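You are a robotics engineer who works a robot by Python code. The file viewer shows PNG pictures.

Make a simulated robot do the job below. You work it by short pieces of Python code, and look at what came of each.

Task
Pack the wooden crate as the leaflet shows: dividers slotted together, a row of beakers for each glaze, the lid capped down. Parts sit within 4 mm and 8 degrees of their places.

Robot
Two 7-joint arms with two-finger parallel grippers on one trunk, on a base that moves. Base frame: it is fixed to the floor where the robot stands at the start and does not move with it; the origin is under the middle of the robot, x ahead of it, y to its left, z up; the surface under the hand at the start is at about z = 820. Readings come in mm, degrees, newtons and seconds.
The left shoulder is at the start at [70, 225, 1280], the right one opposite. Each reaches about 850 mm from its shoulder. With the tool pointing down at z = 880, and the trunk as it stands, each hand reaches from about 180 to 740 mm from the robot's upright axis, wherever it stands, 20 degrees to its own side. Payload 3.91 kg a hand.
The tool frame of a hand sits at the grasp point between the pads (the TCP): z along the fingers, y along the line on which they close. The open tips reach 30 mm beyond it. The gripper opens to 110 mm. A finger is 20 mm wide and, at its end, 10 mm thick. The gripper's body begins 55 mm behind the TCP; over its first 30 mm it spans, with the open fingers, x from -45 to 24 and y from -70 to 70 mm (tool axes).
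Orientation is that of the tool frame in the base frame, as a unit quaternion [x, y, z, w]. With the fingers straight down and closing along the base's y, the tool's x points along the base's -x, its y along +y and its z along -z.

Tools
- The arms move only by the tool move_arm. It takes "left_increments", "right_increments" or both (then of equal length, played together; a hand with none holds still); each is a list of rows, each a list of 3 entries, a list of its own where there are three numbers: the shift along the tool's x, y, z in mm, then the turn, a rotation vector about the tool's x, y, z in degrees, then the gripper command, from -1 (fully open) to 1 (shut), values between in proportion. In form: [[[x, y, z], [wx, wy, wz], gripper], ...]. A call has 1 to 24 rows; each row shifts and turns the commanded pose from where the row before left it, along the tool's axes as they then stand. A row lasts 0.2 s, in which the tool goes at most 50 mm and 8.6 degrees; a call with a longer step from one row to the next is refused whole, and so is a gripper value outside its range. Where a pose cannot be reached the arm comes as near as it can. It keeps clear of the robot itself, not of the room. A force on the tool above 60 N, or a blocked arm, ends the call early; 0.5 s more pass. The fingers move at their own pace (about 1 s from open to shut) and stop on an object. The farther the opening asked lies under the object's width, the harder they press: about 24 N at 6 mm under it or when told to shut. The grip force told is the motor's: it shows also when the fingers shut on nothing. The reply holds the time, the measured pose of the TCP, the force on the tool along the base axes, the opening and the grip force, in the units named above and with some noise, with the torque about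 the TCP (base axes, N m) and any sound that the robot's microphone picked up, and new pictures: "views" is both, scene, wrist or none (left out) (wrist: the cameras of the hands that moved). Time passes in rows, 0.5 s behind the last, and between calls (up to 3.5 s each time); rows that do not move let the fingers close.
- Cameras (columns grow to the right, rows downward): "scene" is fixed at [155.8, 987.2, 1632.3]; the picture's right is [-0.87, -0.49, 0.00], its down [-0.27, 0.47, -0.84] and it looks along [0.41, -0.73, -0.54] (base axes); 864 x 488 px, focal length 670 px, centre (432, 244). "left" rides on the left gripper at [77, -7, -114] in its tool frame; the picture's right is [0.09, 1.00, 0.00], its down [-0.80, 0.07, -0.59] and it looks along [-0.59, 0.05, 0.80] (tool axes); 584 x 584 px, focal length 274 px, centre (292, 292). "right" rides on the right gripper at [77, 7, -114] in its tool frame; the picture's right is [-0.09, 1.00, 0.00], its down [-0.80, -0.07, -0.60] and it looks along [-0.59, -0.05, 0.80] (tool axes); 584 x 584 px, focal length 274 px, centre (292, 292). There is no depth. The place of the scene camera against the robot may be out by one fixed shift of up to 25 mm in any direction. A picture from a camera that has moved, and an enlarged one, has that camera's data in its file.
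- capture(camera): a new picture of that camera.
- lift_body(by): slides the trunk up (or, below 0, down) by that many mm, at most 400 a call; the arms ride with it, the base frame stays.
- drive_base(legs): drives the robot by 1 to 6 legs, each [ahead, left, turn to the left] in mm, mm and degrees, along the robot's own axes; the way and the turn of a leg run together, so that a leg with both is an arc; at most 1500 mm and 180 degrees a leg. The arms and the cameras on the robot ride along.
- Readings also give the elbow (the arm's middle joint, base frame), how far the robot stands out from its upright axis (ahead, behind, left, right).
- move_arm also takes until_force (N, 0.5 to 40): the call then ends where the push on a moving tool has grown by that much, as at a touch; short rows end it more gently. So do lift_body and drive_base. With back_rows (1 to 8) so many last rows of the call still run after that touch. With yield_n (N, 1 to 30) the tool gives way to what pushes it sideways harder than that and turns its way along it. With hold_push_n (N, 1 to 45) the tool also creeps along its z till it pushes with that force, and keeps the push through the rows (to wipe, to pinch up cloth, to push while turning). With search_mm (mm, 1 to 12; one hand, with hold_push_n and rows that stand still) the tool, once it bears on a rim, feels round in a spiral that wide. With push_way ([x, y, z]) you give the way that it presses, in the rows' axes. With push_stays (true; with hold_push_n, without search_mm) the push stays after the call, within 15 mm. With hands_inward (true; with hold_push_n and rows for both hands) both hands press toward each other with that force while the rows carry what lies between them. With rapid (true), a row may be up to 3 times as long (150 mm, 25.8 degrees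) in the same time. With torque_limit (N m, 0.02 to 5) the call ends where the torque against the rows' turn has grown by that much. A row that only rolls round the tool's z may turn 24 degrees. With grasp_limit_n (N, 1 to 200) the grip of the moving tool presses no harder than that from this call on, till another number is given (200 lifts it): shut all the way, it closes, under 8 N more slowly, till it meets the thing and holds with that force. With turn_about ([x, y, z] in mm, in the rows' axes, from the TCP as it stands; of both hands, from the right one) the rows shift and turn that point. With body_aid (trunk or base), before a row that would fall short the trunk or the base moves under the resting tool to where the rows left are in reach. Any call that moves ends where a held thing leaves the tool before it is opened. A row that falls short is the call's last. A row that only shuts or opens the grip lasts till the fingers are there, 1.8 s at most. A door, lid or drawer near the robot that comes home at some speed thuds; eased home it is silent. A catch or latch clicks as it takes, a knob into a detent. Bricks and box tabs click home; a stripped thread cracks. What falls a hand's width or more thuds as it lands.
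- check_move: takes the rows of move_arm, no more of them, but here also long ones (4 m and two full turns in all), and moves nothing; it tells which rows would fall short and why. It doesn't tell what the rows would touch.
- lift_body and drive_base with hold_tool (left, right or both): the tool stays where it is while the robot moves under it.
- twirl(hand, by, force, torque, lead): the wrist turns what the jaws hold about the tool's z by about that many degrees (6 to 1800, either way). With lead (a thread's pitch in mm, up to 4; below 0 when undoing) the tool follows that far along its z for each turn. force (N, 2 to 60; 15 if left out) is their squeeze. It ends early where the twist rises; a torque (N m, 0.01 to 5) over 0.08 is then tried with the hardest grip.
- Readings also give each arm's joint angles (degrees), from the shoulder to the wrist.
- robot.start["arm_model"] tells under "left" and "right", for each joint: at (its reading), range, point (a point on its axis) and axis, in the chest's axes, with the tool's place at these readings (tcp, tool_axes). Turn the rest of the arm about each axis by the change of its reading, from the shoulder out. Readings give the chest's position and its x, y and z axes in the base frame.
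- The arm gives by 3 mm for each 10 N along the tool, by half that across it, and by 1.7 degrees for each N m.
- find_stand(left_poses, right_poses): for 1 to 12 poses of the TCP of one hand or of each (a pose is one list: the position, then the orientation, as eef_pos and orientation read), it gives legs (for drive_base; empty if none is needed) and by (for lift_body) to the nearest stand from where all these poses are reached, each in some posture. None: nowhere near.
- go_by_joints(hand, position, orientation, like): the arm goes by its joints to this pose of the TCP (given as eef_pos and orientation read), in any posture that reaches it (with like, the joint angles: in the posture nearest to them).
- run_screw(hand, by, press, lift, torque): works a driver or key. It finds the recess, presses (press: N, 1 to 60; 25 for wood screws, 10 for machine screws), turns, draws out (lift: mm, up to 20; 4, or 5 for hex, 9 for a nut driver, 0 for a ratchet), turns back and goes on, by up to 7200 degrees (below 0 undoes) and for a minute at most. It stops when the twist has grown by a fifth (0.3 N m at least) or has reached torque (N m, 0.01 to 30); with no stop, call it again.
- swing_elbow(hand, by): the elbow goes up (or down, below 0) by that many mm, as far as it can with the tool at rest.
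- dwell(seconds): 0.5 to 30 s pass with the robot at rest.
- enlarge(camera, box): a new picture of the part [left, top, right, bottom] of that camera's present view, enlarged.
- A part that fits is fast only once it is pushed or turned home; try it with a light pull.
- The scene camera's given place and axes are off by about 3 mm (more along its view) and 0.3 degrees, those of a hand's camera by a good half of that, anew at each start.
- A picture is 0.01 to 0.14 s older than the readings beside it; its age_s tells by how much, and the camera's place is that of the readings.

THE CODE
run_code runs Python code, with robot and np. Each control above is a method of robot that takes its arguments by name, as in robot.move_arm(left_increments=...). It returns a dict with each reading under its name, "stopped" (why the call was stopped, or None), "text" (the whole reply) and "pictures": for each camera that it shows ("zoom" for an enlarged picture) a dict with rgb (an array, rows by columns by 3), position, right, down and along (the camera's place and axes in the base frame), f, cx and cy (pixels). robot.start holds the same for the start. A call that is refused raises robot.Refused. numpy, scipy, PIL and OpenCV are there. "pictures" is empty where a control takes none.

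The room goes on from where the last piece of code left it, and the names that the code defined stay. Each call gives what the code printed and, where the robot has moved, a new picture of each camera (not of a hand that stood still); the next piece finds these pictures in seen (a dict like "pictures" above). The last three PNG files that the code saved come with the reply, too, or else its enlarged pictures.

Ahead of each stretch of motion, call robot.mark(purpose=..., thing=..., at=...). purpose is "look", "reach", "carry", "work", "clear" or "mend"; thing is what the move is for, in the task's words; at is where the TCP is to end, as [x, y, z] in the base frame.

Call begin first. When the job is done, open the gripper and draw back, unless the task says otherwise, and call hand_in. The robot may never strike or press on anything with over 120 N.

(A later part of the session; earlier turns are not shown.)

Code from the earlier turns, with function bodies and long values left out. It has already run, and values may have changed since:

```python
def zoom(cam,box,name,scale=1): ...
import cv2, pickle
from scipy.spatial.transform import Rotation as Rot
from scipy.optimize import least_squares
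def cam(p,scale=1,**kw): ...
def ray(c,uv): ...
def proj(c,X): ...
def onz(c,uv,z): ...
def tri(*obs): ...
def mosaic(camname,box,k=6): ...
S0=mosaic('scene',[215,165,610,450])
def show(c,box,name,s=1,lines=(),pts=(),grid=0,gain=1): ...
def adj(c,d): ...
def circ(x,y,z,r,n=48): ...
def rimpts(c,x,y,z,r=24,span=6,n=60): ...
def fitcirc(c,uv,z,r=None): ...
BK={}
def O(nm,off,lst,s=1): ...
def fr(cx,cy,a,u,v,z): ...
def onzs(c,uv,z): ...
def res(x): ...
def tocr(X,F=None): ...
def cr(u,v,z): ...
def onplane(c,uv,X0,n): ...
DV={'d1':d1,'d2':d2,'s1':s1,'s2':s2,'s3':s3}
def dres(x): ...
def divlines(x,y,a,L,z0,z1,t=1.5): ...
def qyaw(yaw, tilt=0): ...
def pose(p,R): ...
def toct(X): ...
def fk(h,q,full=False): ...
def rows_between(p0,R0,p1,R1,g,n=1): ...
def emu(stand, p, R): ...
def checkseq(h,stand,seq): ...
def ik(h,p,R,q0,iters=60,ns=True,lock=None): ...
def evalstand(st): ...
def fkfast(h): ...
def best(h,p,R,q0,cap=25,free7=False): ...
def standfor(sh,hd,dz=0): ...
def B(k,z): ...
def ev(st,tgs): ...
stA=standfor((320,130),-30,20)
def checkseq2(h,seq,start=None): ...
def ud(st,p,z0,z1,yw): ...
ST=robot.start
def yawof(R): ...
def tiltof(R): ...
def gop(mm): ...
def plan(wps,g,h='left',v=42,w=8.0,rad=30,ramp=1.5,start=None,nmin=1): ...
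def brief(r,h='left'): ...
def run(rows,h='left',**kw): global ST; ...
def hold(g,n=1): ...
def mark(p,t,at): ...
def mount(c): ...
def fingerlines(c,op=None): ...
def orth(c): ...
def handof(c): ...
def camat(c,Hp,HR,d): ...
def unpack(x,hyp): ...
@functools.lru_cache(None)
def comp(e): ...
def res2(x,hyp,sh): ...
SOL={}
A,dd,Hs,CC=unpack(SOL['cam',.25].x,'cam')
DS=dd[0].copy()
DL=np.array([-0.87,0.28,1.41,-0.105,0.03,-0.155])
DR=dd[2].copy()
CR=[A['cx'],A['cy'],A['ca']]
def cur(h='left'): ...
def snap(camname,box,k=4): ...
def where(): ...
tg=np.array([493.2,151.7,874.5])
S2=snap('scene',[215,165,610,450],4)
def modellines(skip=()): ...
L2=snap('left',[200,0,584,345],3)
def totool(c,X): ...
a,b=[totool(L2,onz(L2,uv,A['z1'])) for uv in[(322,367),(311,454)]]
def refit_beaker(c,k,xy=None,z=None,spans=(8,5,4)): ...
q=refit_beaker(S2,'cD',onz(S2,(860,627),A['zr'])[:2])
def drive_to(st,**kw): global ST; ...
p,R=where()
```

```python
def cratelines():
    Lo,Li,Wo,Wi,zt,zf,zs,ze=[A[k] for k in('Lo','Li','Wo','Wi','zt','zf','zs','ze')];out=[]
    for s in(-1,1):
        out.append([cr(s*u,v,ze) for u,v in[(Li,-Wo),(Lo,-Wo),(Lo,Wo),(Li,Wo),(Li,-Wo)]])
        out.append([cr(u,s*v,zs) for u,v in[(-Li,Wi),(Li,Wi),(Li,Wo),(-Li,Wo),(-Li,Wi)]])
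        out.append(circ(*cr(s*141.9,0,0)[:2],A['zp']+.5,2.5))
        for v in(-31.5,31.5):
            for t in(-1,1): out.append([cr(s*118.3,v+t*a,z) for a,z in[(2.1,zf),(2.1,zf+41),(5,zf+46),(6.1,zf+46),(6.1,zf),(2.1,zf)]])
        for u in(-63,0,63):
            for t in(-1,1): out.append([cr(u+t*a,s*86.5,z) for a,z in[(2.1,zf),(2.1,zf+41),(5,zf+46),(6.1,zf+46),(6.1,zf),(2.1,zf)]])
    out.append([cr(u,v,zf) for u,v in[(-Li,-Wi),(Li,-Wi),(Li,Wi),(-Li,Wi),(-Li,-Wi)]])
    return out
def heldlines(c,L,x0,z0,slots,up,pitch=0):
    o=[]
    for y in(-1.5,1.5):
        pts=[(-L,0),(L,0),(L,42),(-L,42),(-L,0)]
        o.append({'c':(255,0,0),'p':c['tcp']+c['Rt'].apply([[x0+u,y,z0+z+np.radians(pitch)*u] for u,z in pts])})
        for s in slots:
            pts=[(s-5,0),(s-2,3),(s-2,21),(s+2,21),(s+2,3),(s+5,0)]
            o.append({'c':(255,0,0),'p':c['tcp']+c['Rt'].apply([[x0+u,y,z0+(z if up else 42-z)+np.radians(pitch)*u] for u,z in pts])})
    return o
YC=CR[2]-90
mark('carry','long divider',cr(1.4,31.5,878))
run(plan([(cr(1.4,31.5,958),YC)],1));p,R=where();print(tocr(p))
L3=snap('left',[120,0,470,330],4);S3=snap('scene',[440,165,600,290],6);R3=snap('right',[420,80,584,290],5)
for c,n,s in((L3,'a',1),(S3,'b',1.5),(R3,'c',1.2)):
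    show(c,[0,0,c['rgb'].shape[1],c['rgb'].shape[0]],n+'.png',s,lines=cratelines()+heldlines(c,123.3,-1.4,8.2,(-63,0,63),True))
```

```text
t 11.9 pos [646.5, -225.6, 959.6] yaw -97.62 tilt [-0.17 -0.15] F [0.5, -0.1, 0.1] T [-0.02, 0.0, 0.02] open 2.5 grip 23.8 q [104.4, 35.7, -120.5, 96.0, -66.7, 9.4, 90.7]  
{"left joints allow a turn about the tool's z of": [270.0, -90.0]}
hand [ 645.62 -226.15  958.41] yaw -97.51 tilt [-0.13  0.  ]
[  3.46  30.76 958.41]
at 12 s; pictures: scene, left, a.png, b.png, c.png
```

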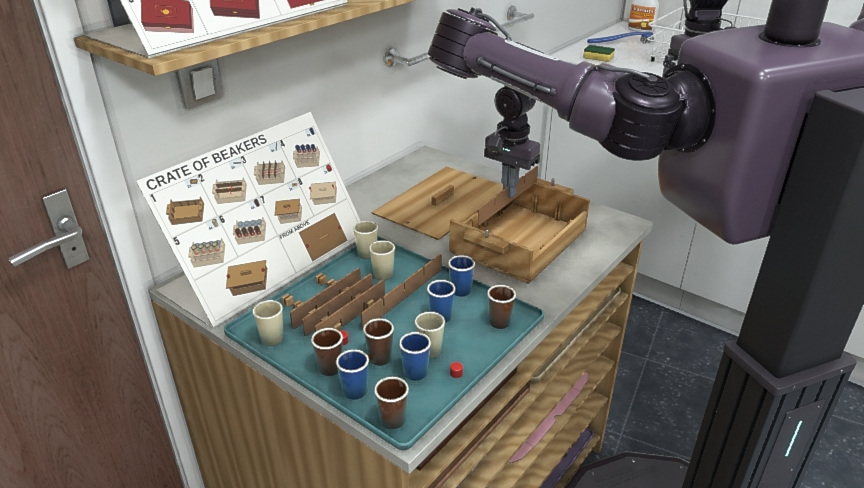

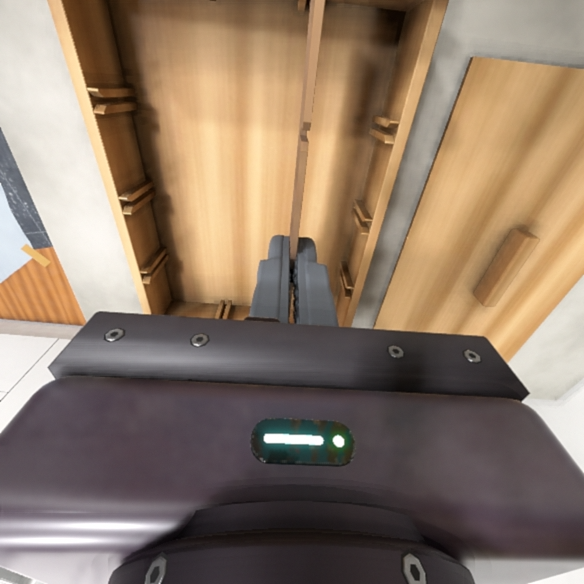

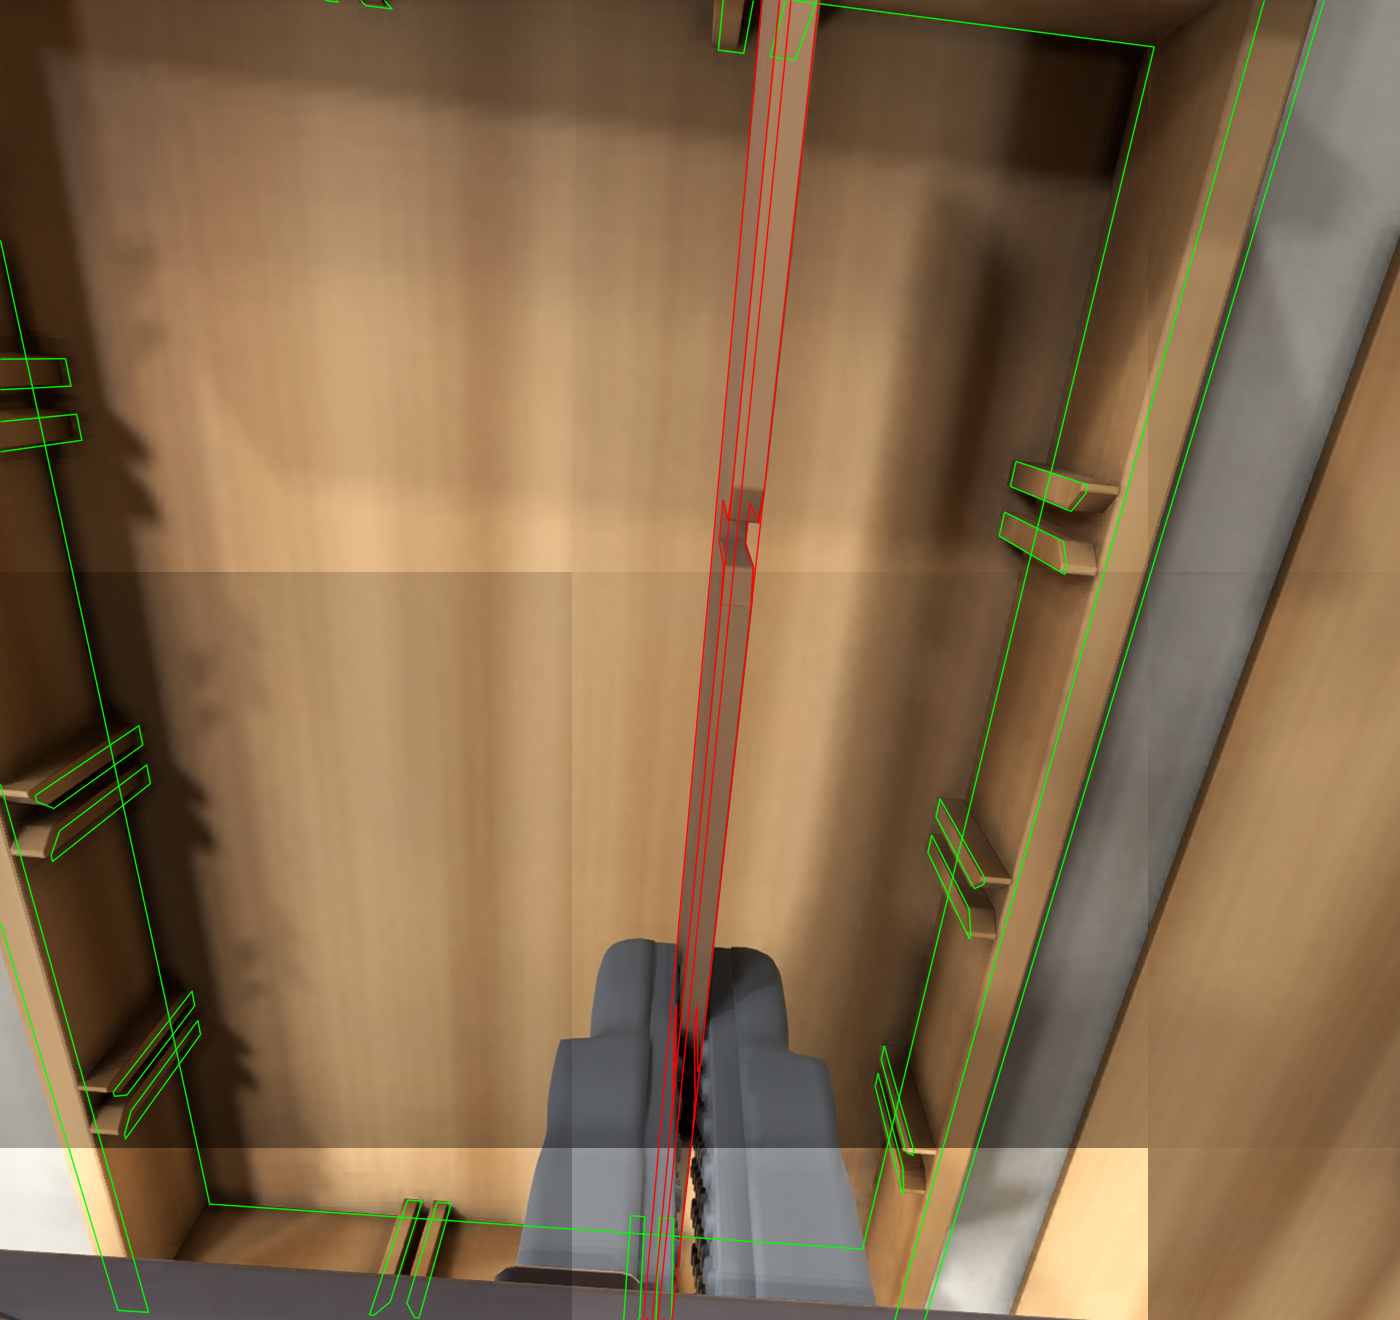

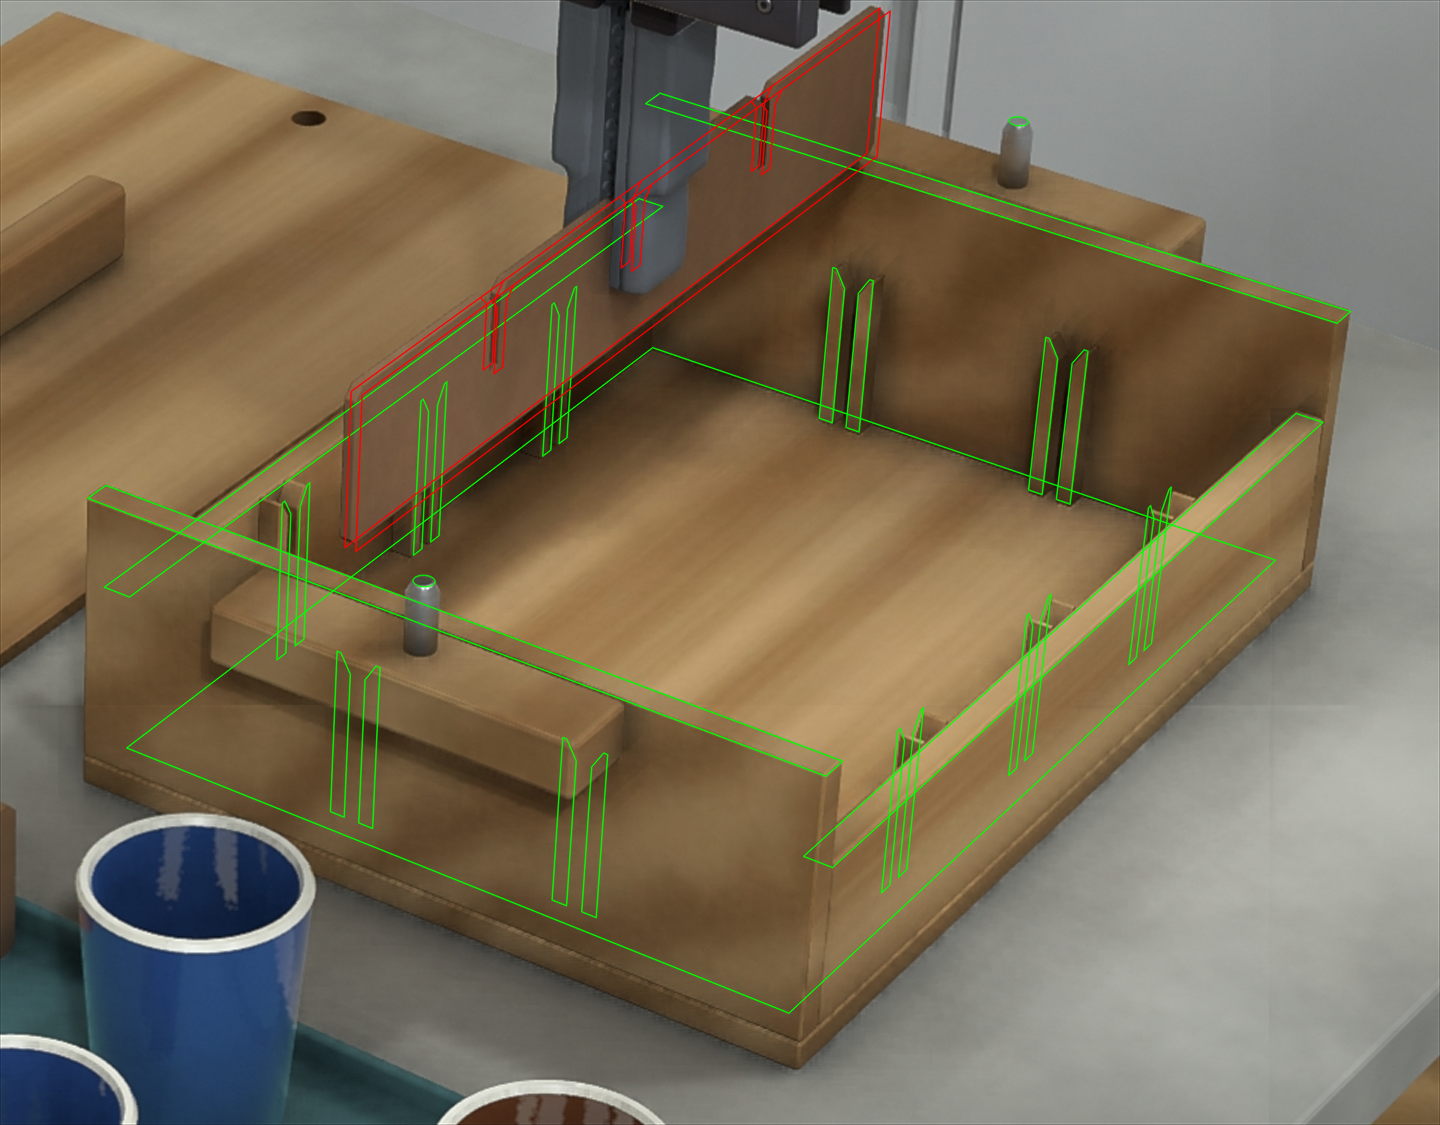

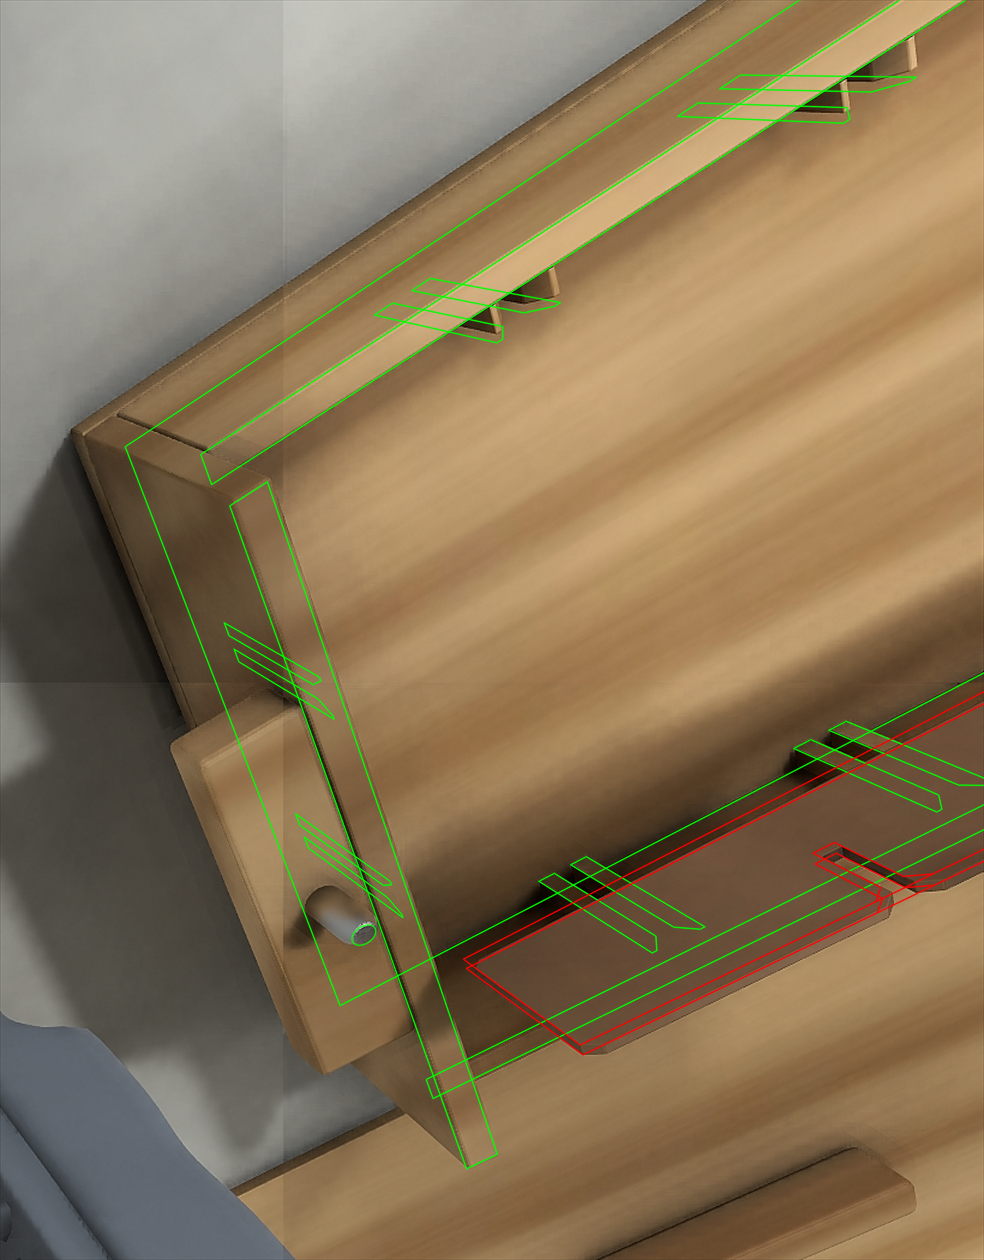

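```python
print(A['zf'],A['ze'],A['z0'],A['z1'],A['zr'])
run(plan([(cr(2.0,30.4,950),YC),(cr(2.0,30.4,927),YC)],1,v=5,rad=4,ramp=0),until_force=3);p,R=where();print(tocr(p))
L3=snap('left',[120,0,470,330],4);S3=snap('scene',[440,165,600,290],6)
for c,n,s in((L3,'a',1),(S3,'b',1.5)):
    show(c,[0,0,c['rgb'].shape[1],c['rgb'].shape[0]],n+'.png',s,lines=cratelines()+heldlines(c,123.3,-1.4,8.2,(-63,0,63),True))
```

```text
827.8370836906372 900.3084107955377 824.3166727220978 866.3842662380018 892.8244012909272
t 13.7 pos [644.0, -227.1, 927.0] yaw -97.70 tilt [-0.33 -0.14] F [0.3, 0.2, -0.1] T [-0.01, 0.01, 0.0] open 2.5 grip 24.3 q [100.2, 34.4, -121.3, 93.7, -63.9, 6.9, 90.2]  
{"left joints allow a turn about the tool's z of": [270.0, -90.0]}
hand [ 643.46 -228.03  926.04] yaw -97.65 tilt [-0.27  0.06]
[  1.31  28.87 926.04]
at 14 s; pictures: scene, left, a.png, b.png
```

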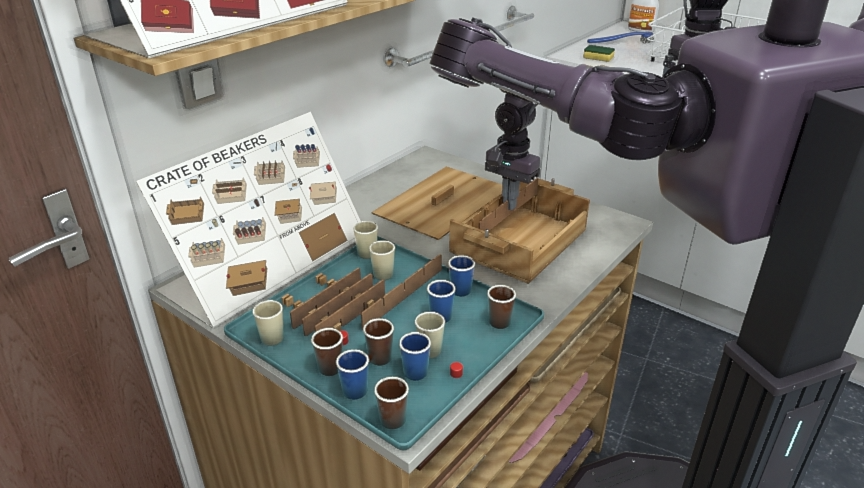

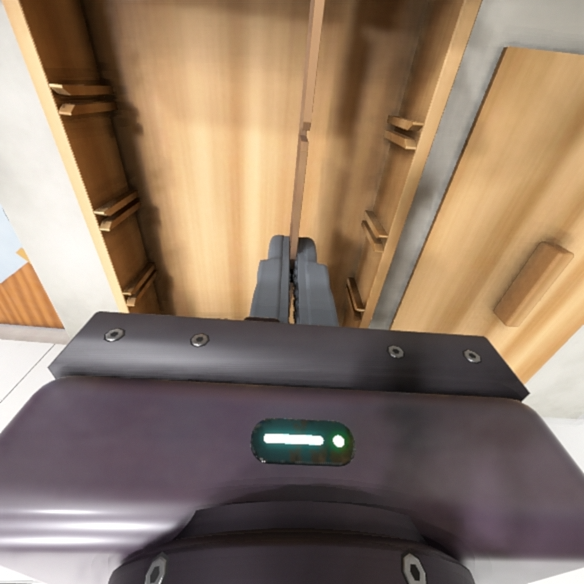

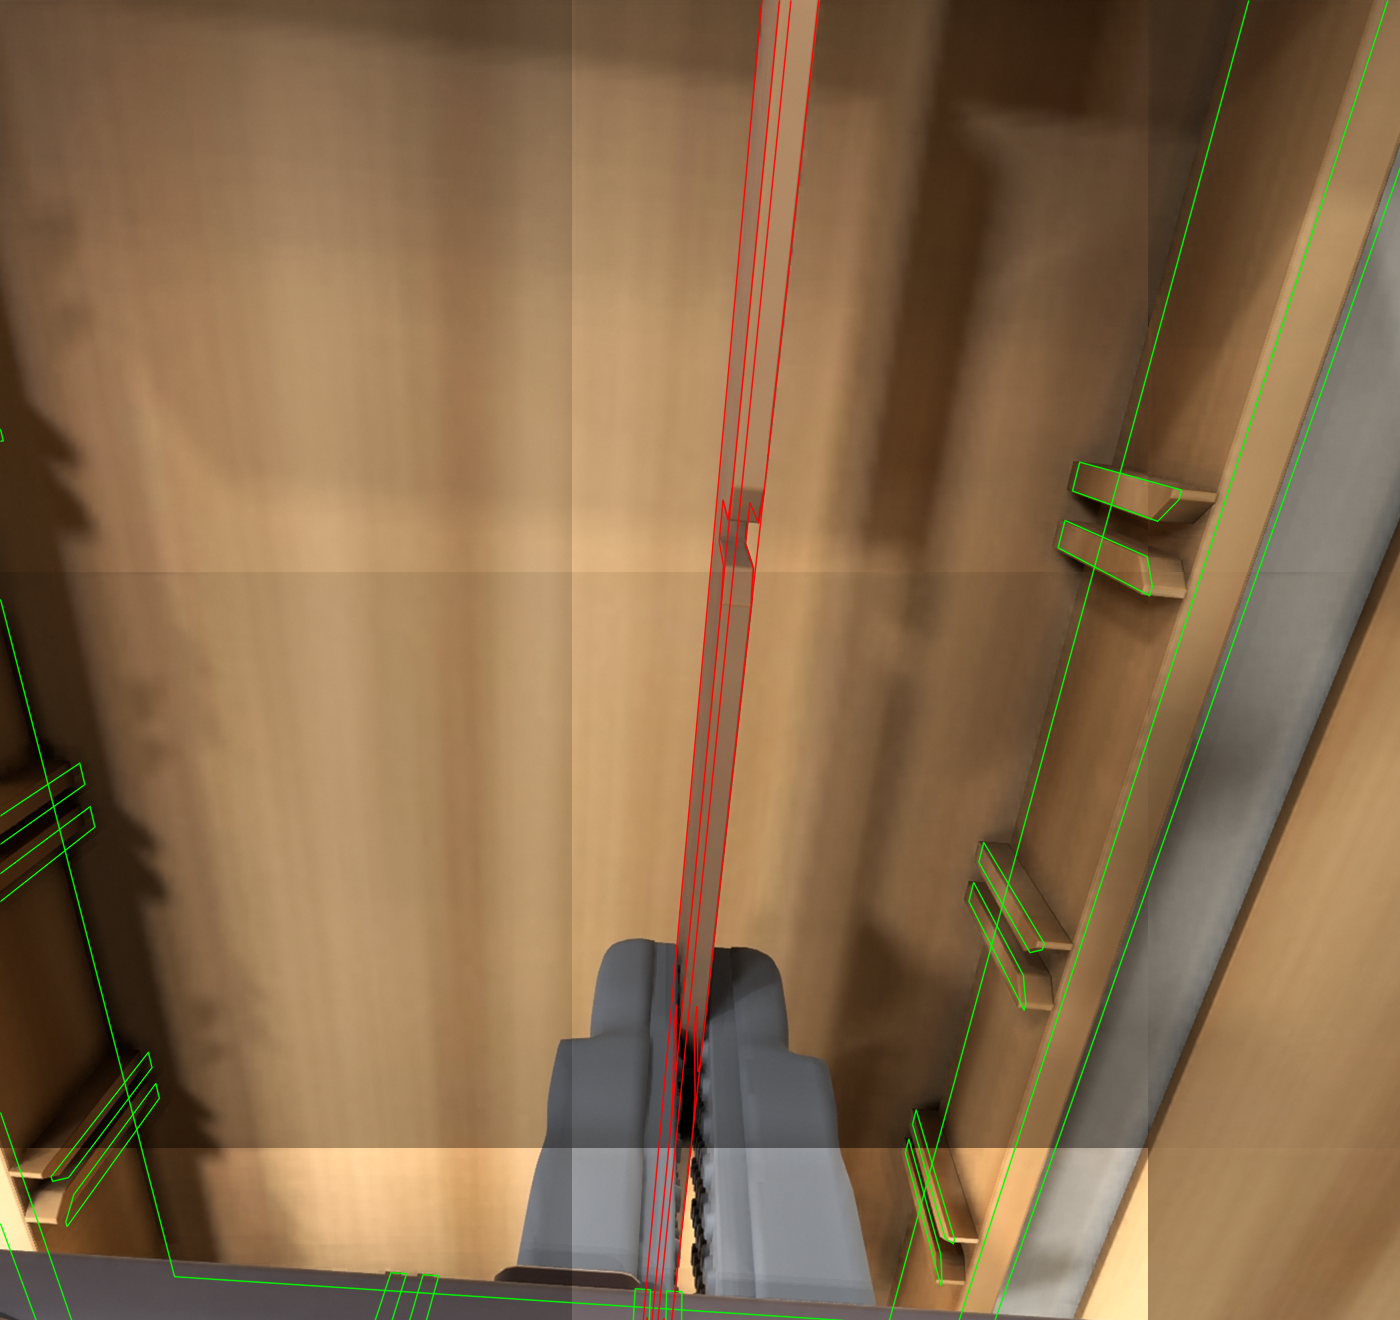

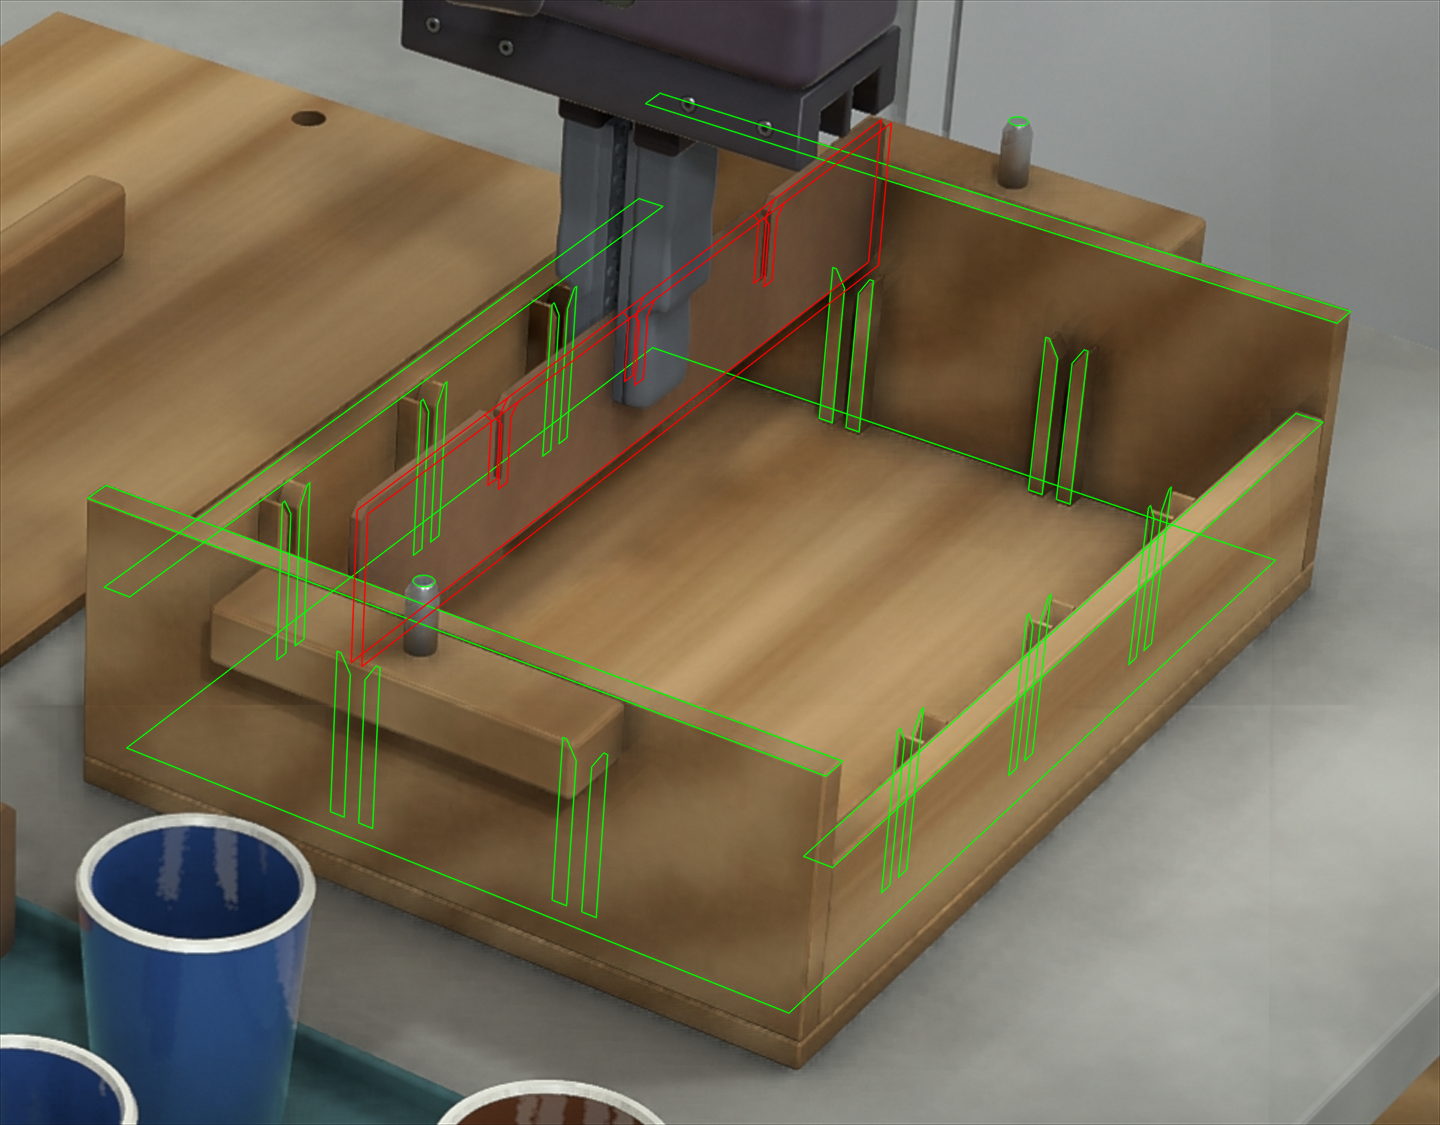

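```python
run(plan([(cr(1.2,30.5,923),YC),(cr(1.2,30.6,876),YC)],1,v=5,rad=2,ramp=0),until_force=6);p,R=where();print(tocr(p))
```

```text
t 16.3 pos [645.9, -228.3, 878.2] yaw -97.70 tilt [ 0.31 -0.18] F [-2.3, -1.4, -0.4] T [0.01, 0.14, 0.04] open 2.5 grip 23.9 q [95.8, 31.6, -125.3, 89.4, -57.6, 4.8, 89.4]  
{"left joints allow a turn about the tool's z of": [270.0, -90.0]}
hand [ 646.78 -227.47  876.  ] yaw -97.57 tilt [ 0.24 -0.01]
[  2.31  32.08 876.  ]
at 16 s; pictures: scene, left
```

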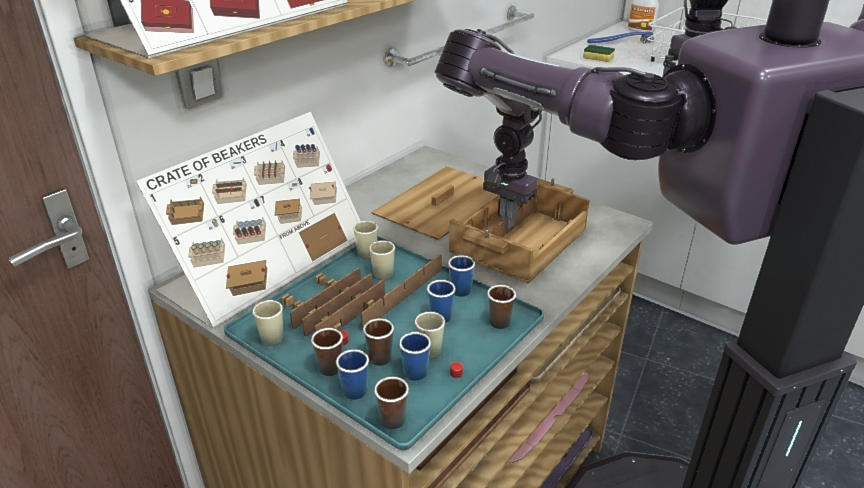

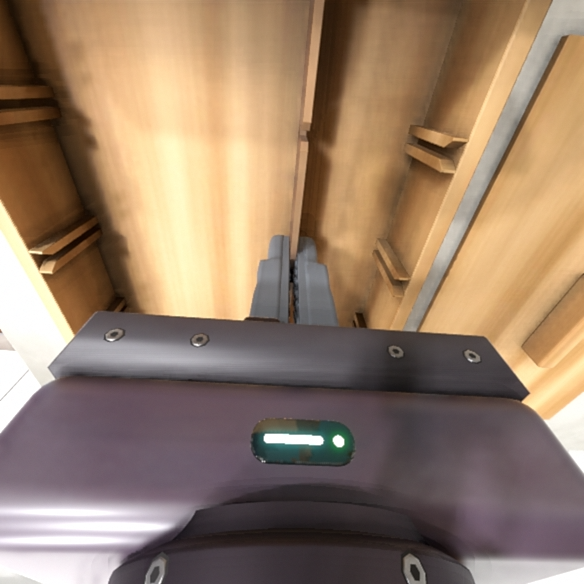

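```python
run([[[0,0,1.5],[0,0,0],1.0]]*3,until_force=4);p,R=where();print(tocr(p))
def seatedlines(k):
    zf=A['zf']
    if k[0]=='d': return [{'c':(255,0,0),'p':[cr(u,k[1]+t,z) for u,z in[(-123.3,zf),(123.3,zf),(123.3,zf+42),(-123.3,zf+42),(-123.3,zf)]]} for t in(-1.5,1.5)]
    return [{'c':(255,0,0),'p':[cr(k[1]+t,v,z) for v,z in[(-92,zf),(92,zf),(92,zf+42),(-92,zf+42),(-92,zf)]]} for t in(-1.5,1.5)]
S3=snap('scene',[440,165,600,290],6)
show(S3,[0,0,960,750],'a.png',1.5,lines=seatedlines(('d',31.5)))
```

```text
t 17.4 pos [645.9, -228.4, 877.9] yaw -97.70 tilt [ 0.4  -0.11] F [-1.3, 0.1, -0.2] T [0.08, 0.07, 0.02] open 2.5 grip 23.9 q [95.7, 31.6, -125.2, 89.5, -57.7, 4.7, 89.5] STOP stopped in row 3 (left hand): the force on the tool changed by as much as was asked; the commanded pose now lies on the row's line, as far along as the tool got
{"left joints allow a turn about the tool's z of": [270.0, -90.0]}
hand [ 646.78 -227.51  875.65] yaw -97.57 tilt [0.34 0.02]
[  2.27  32.09 875.65]
at 17 s; pictures: scene, a.png
```

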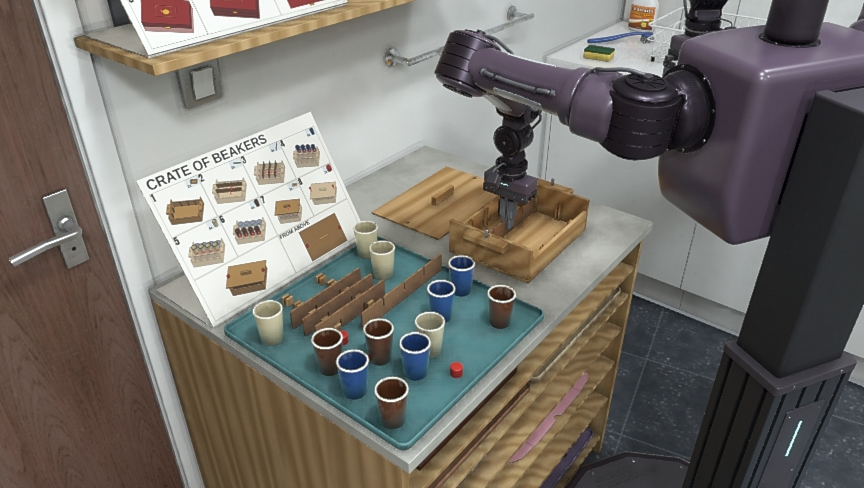

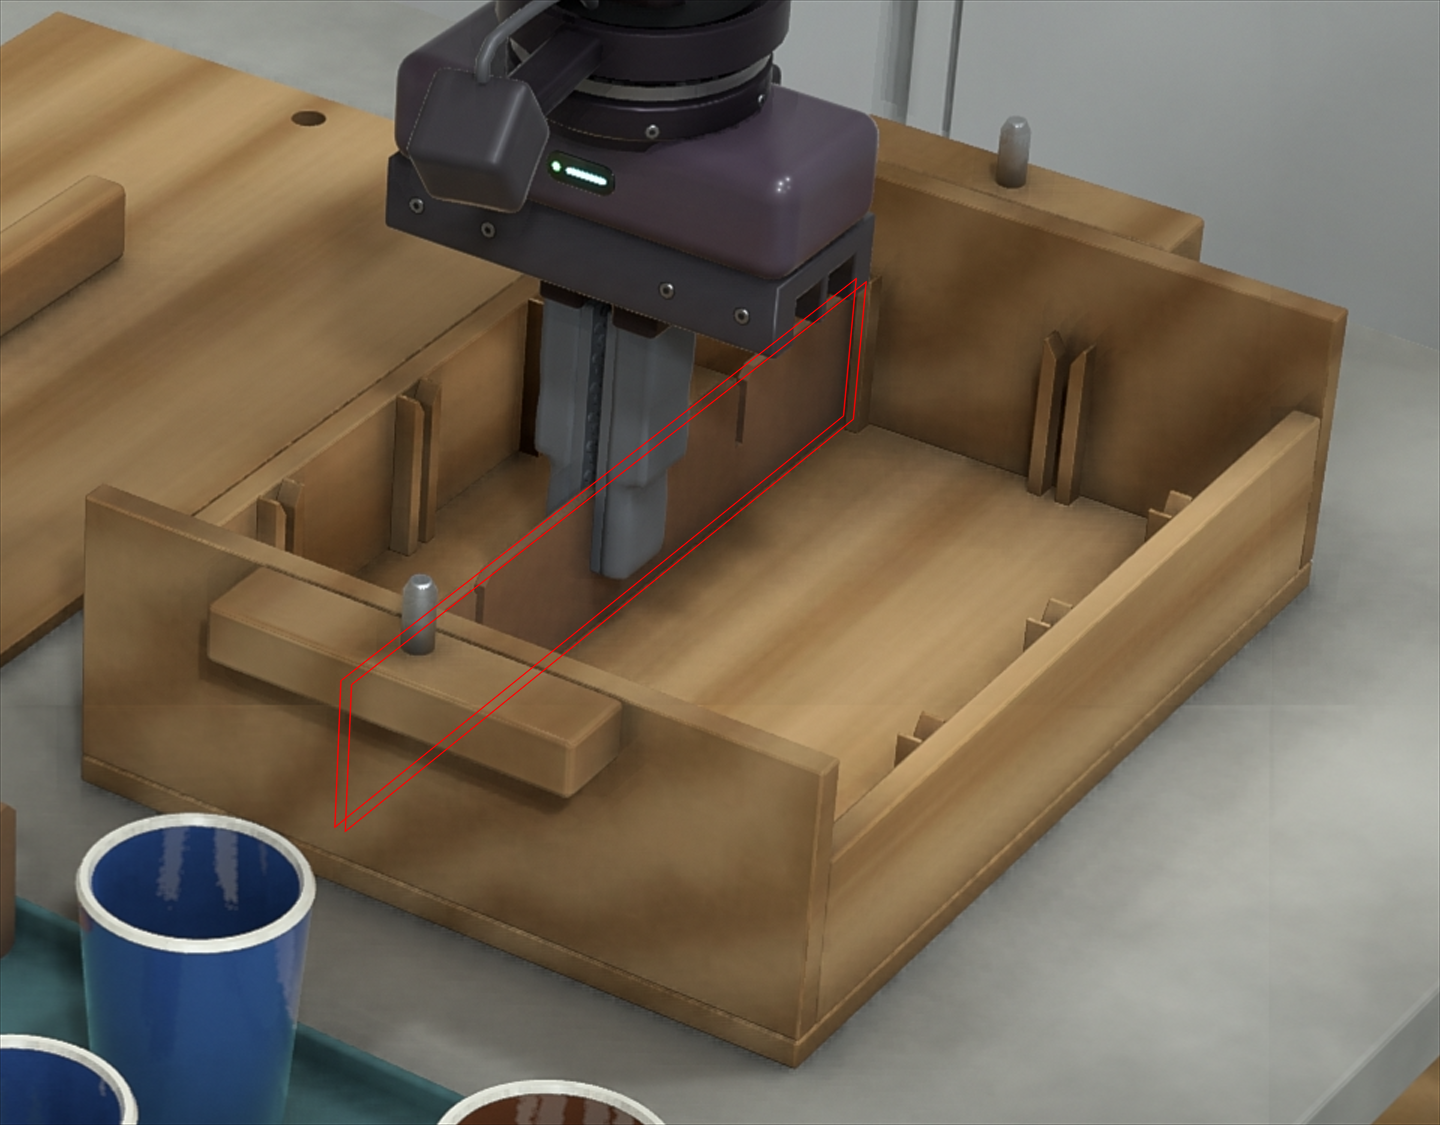

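```python
Sref=adj(S0,DS);CR0=list(CR)
CF=[(A['Lo'],-A['Wo'],A['ze']),(A['Lo'],A['Wo'],A['ze']),(-A['Lo'],-A['Wo'],A['ze']),(141.9,0,916),(-141.9,0,916),(A['Lo'],-A['Wo'],A['zt']+6),(A['Lo'],A['Wo'],A['zt']+6),(-A['Lo'],-A['Wo'],A['zt']+6),(152,-45,890)]
def gray(c):
    if 'g' not in c: c['g']=cv2.GaussianBlur(np.log(c['rgb'].astype(np.float32)+10),(0,0),1.0)
    return c['g']
def match(c0,uv0,c1,uv1,hw=22,sr=30):
    g0,g1=gray(c0),gray(c1)
    t=cv2.getRectSubPix(g0,(2*hw+1,2*hw+1),(uv0[0]-.5,uv0[1]-.5)) if False else np.dstack([cv2.getRectSubPix(np.ascontiguousarray(g0[...,i]),(2*hw+1,2*hw+1),(float(uv0[0]-.5),float(uv0[1]-.5))) for i in range(3)])
    w=np.dstack([cv2.getRectSubPix(np.ascontiguousarray(g1[...,i]),(2*(hw+sr)+1,)*2,(float(uv1[0]-.5),float(uv1[1]-.5))) for i in range(3)])
    m=cv2.matchTemplate(w,t,cv2.TM_CCOEFF_NORMED);j,i=np.unravel_index(m.argmax(),m.shape)
    if 0<i<2*sr and 0<j<2*sr:
        di=(m[j,i-1]-m[j,i+1])/(2*(m[j,i-1]-2*m[j,i]+m[j,i+1]));dj=(m[j-1,i]-m[j+1,i])/(2*(m[j-1,i]-2*m[j,i]+m[j+1,i]))
    else: di=dj=0
    return np.array([uv1[0]+i+di-sr,uv1[1]+j+dj-sr]),float(m.max())
def track_crate(S=None,feats=None,th=.85):
    global CR
    S=S or snap('scene',[440,165,600,290],6);obs=[]
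    for f in (feats or CF):
        uv,sc_=match(Sref,proj(Sref,fr(*CR0,*f)),S,proj(S,cr(*f)))
        if sc_>th: obs.append((f,uv))
    if len(obs)<3: print('crate not tracked',len(obs));return S
    s=least_squares(lambda x:np.concatenate([proj(S,fr(*x,*f))-uv for f,uv in obs]),CR,loss='soft_l1')
    print('crate',s.x,'moved',s.x-np.array(CR0),'n',len(obs),'rms %.2f'%s.fun.std());CR=list(s.x);return S
def check_beakers(keys,S=None):
    S=S or snap('scene',[240,210,530,435],4);o=[]
    for k in keys:
        q=refit_beaker(S,k,spans=(6,4))
        o.append('%s:%s'%(k,'LOST' if q is None or q[1]<18 else '%+.1f,%+.1f(%d)'%(*(q[0]-[A[k+'x'],A[k+'y']]),q[1])))
    print(' '.join(o));return S
track_crate(S3)
S=check_beakers(BK);show(S,[0,0,1160,900],'a.png',1,lines=modellines(('d1',)))
```

```text
crate [ 615.24 -225.68   -7.56] moved [ 0.57 -0.13 -0.02] n 7 rms 0.66
cA:LOST cB:+0.0,-0.1(40) cC:+0.0,+0.0(58) cD:+0.0,-0.1(58) bA:-0.1,-0.0(48) bB:+0.0,+0.1(60) bC:+0.0,-0.0(60) bD:-0.0,-0.0(60) rA:-0.0,+0.1(58) rB:+0.0,-0.0(60) rC:-0.0,+0.0(60) rD:+0.0,+0.0(60)
at 17 s; pictures: a.png
```

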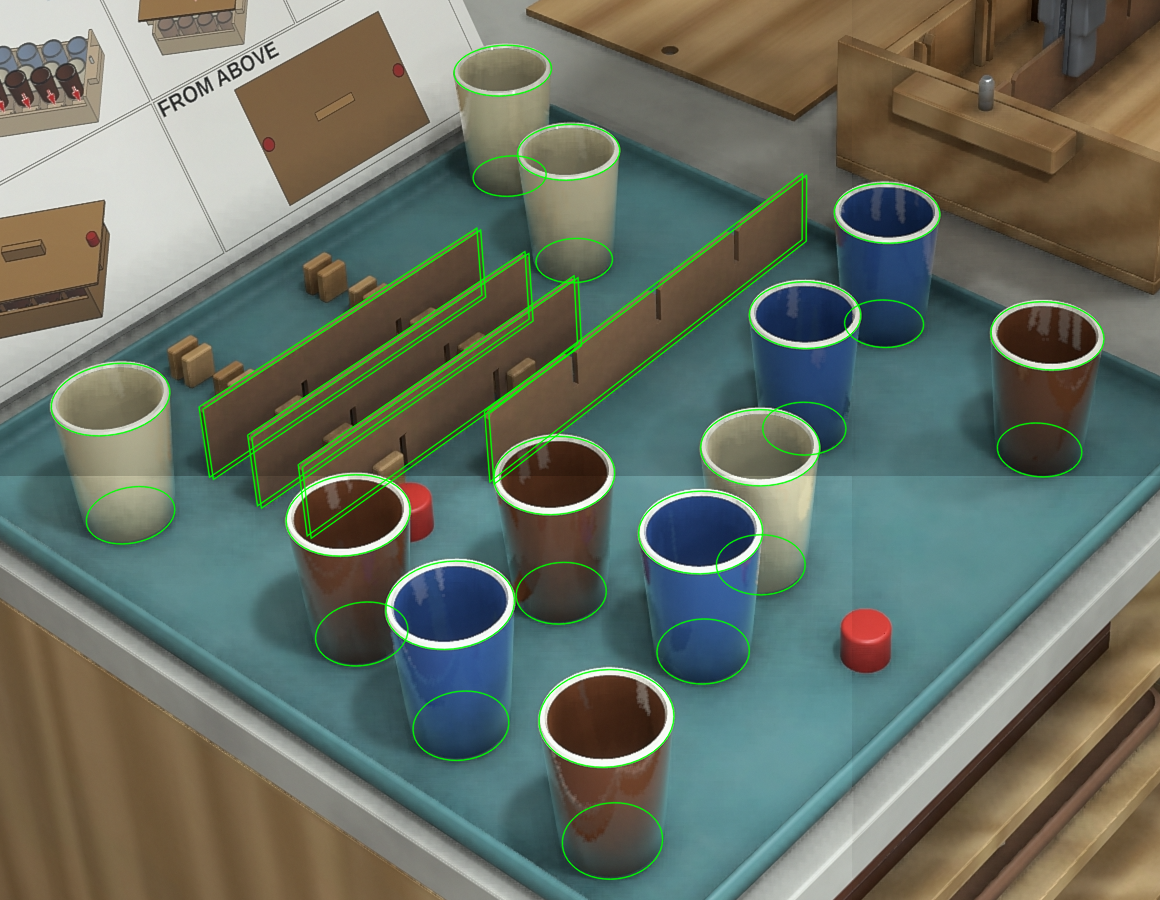

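```python
def release_go(op,zup,thing,dest,wps,g2=None,**kw):
    p,R=cur()
    mark('clear',thing,[p[0],p[1],zup]);run(hold(gop(op)))
    mark('reach',dest[0],dest[1])
    run(plan([([p[0],p[1],zup],R)]+wps,g2 if g2 is not None else gop(op),**kw))
k='d2';X=np.array([A[k+'x'],A[k+'y']])
release_go(22,962,'long divider',('long divider',[*X,874]),[([*X,955],A[k+'a']-90),([*X,912],A[k+'a']-90)],rad=[35,25])
p,R=where()
L3=snap('left',[170,0,430,330],4)
show(L3,[0,0,1040,1320],'a.png',.9,lines=modellines(('d1',))+[[fr(*X,A[k+'a'],u,v,A['z1']) for v in(-6,6)] for u in(68,58,5,-5,-58,-68)])
```

```text
t 18.4 pos [646.3, -227.5, 876.5] yaw -97.70 tilt [ 0.4  -0.11] F [0.3, -0.3, 0.2] T [0.0, -0.01, -0.01] open 22.3 grip 0.0 q [95.6, 31.4, -125.2, 89.2, -57.6, 4.7, 89.4]  
{"left joints allow a turn about the tool's z of": [270.0, -90.0]}
t 21.8 pos [725.0, 90.4, 908.9] yaw -97.87 tilt [-0.1  -0.24] F [0.1, 0.1, -0.4] T [0.01, -0.02, -0.04] open 22.3 grip 0.0 q [109.3, 89.3, -129.3, 101.1, -69.8, -3.5, 42.6]  
{"left joints allow a turn about the tool's z of": [210.0, -130.0]}
hand [727.83  91.07 909.29] yaw -97.65 tilt [ 0.07 -0.14]
at 22 s; pictures: scene, left, a.png
```

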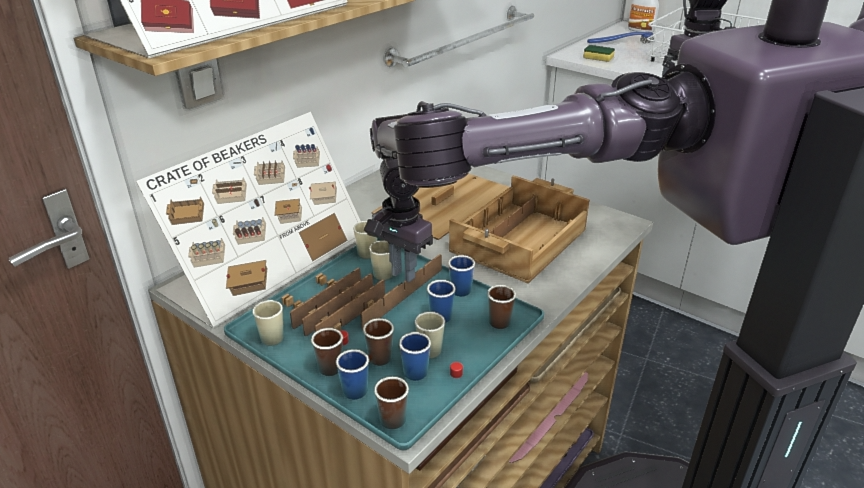

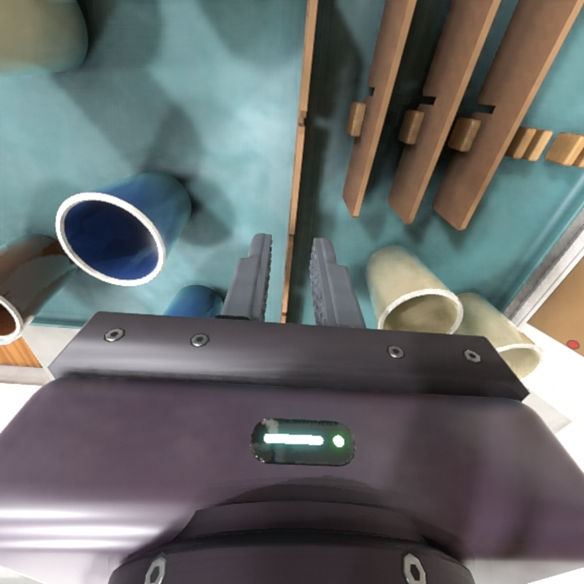

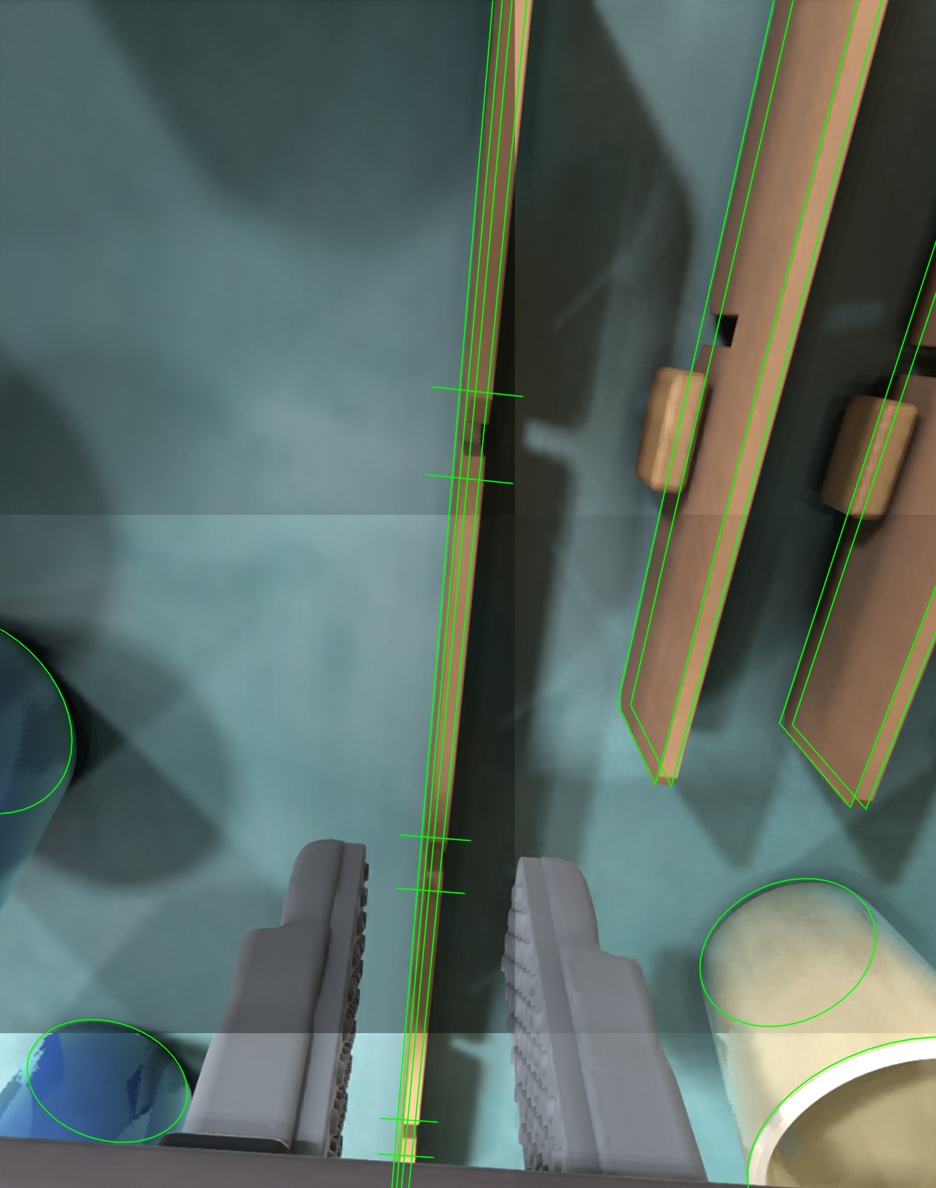

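```python
tg=fr(*X,A[k+'a'],-0.4,0.6,874.0);print(tg)
run(plan([(tg,A[k+'a']-90)],gop(22),v=20)+hold(1));p,R=where()
L3=snap('left',[250,60,370,300],6)
show(L3,[0,0,720,1440],'a.png',.9,lines=heldlines(L3,123.3,0,8,(-63,0,63),True),grid=50)
```

```text
[727.71  91.58 874.  ]
t 23.5 pos [723.7, 91.9, 873.7] yaw -97.70 tilt [-0.26 -0.23] F [-0.9, -0.6, -0.2] T [-0.02, -0.02, -0.04] open 2.4 grip 24.3 q [104.1, 86.5, -131.2, 98.9, -62.9, -2.9, 42.8]  
{"left joints allow a turn about the tool's z of": [210.0, -130.0]}
hand [725.98  92.21 873.71] yaw -97.52 tilt [-0.24 -0.22]
at 24 s; pictures: scene, left, a.png
```

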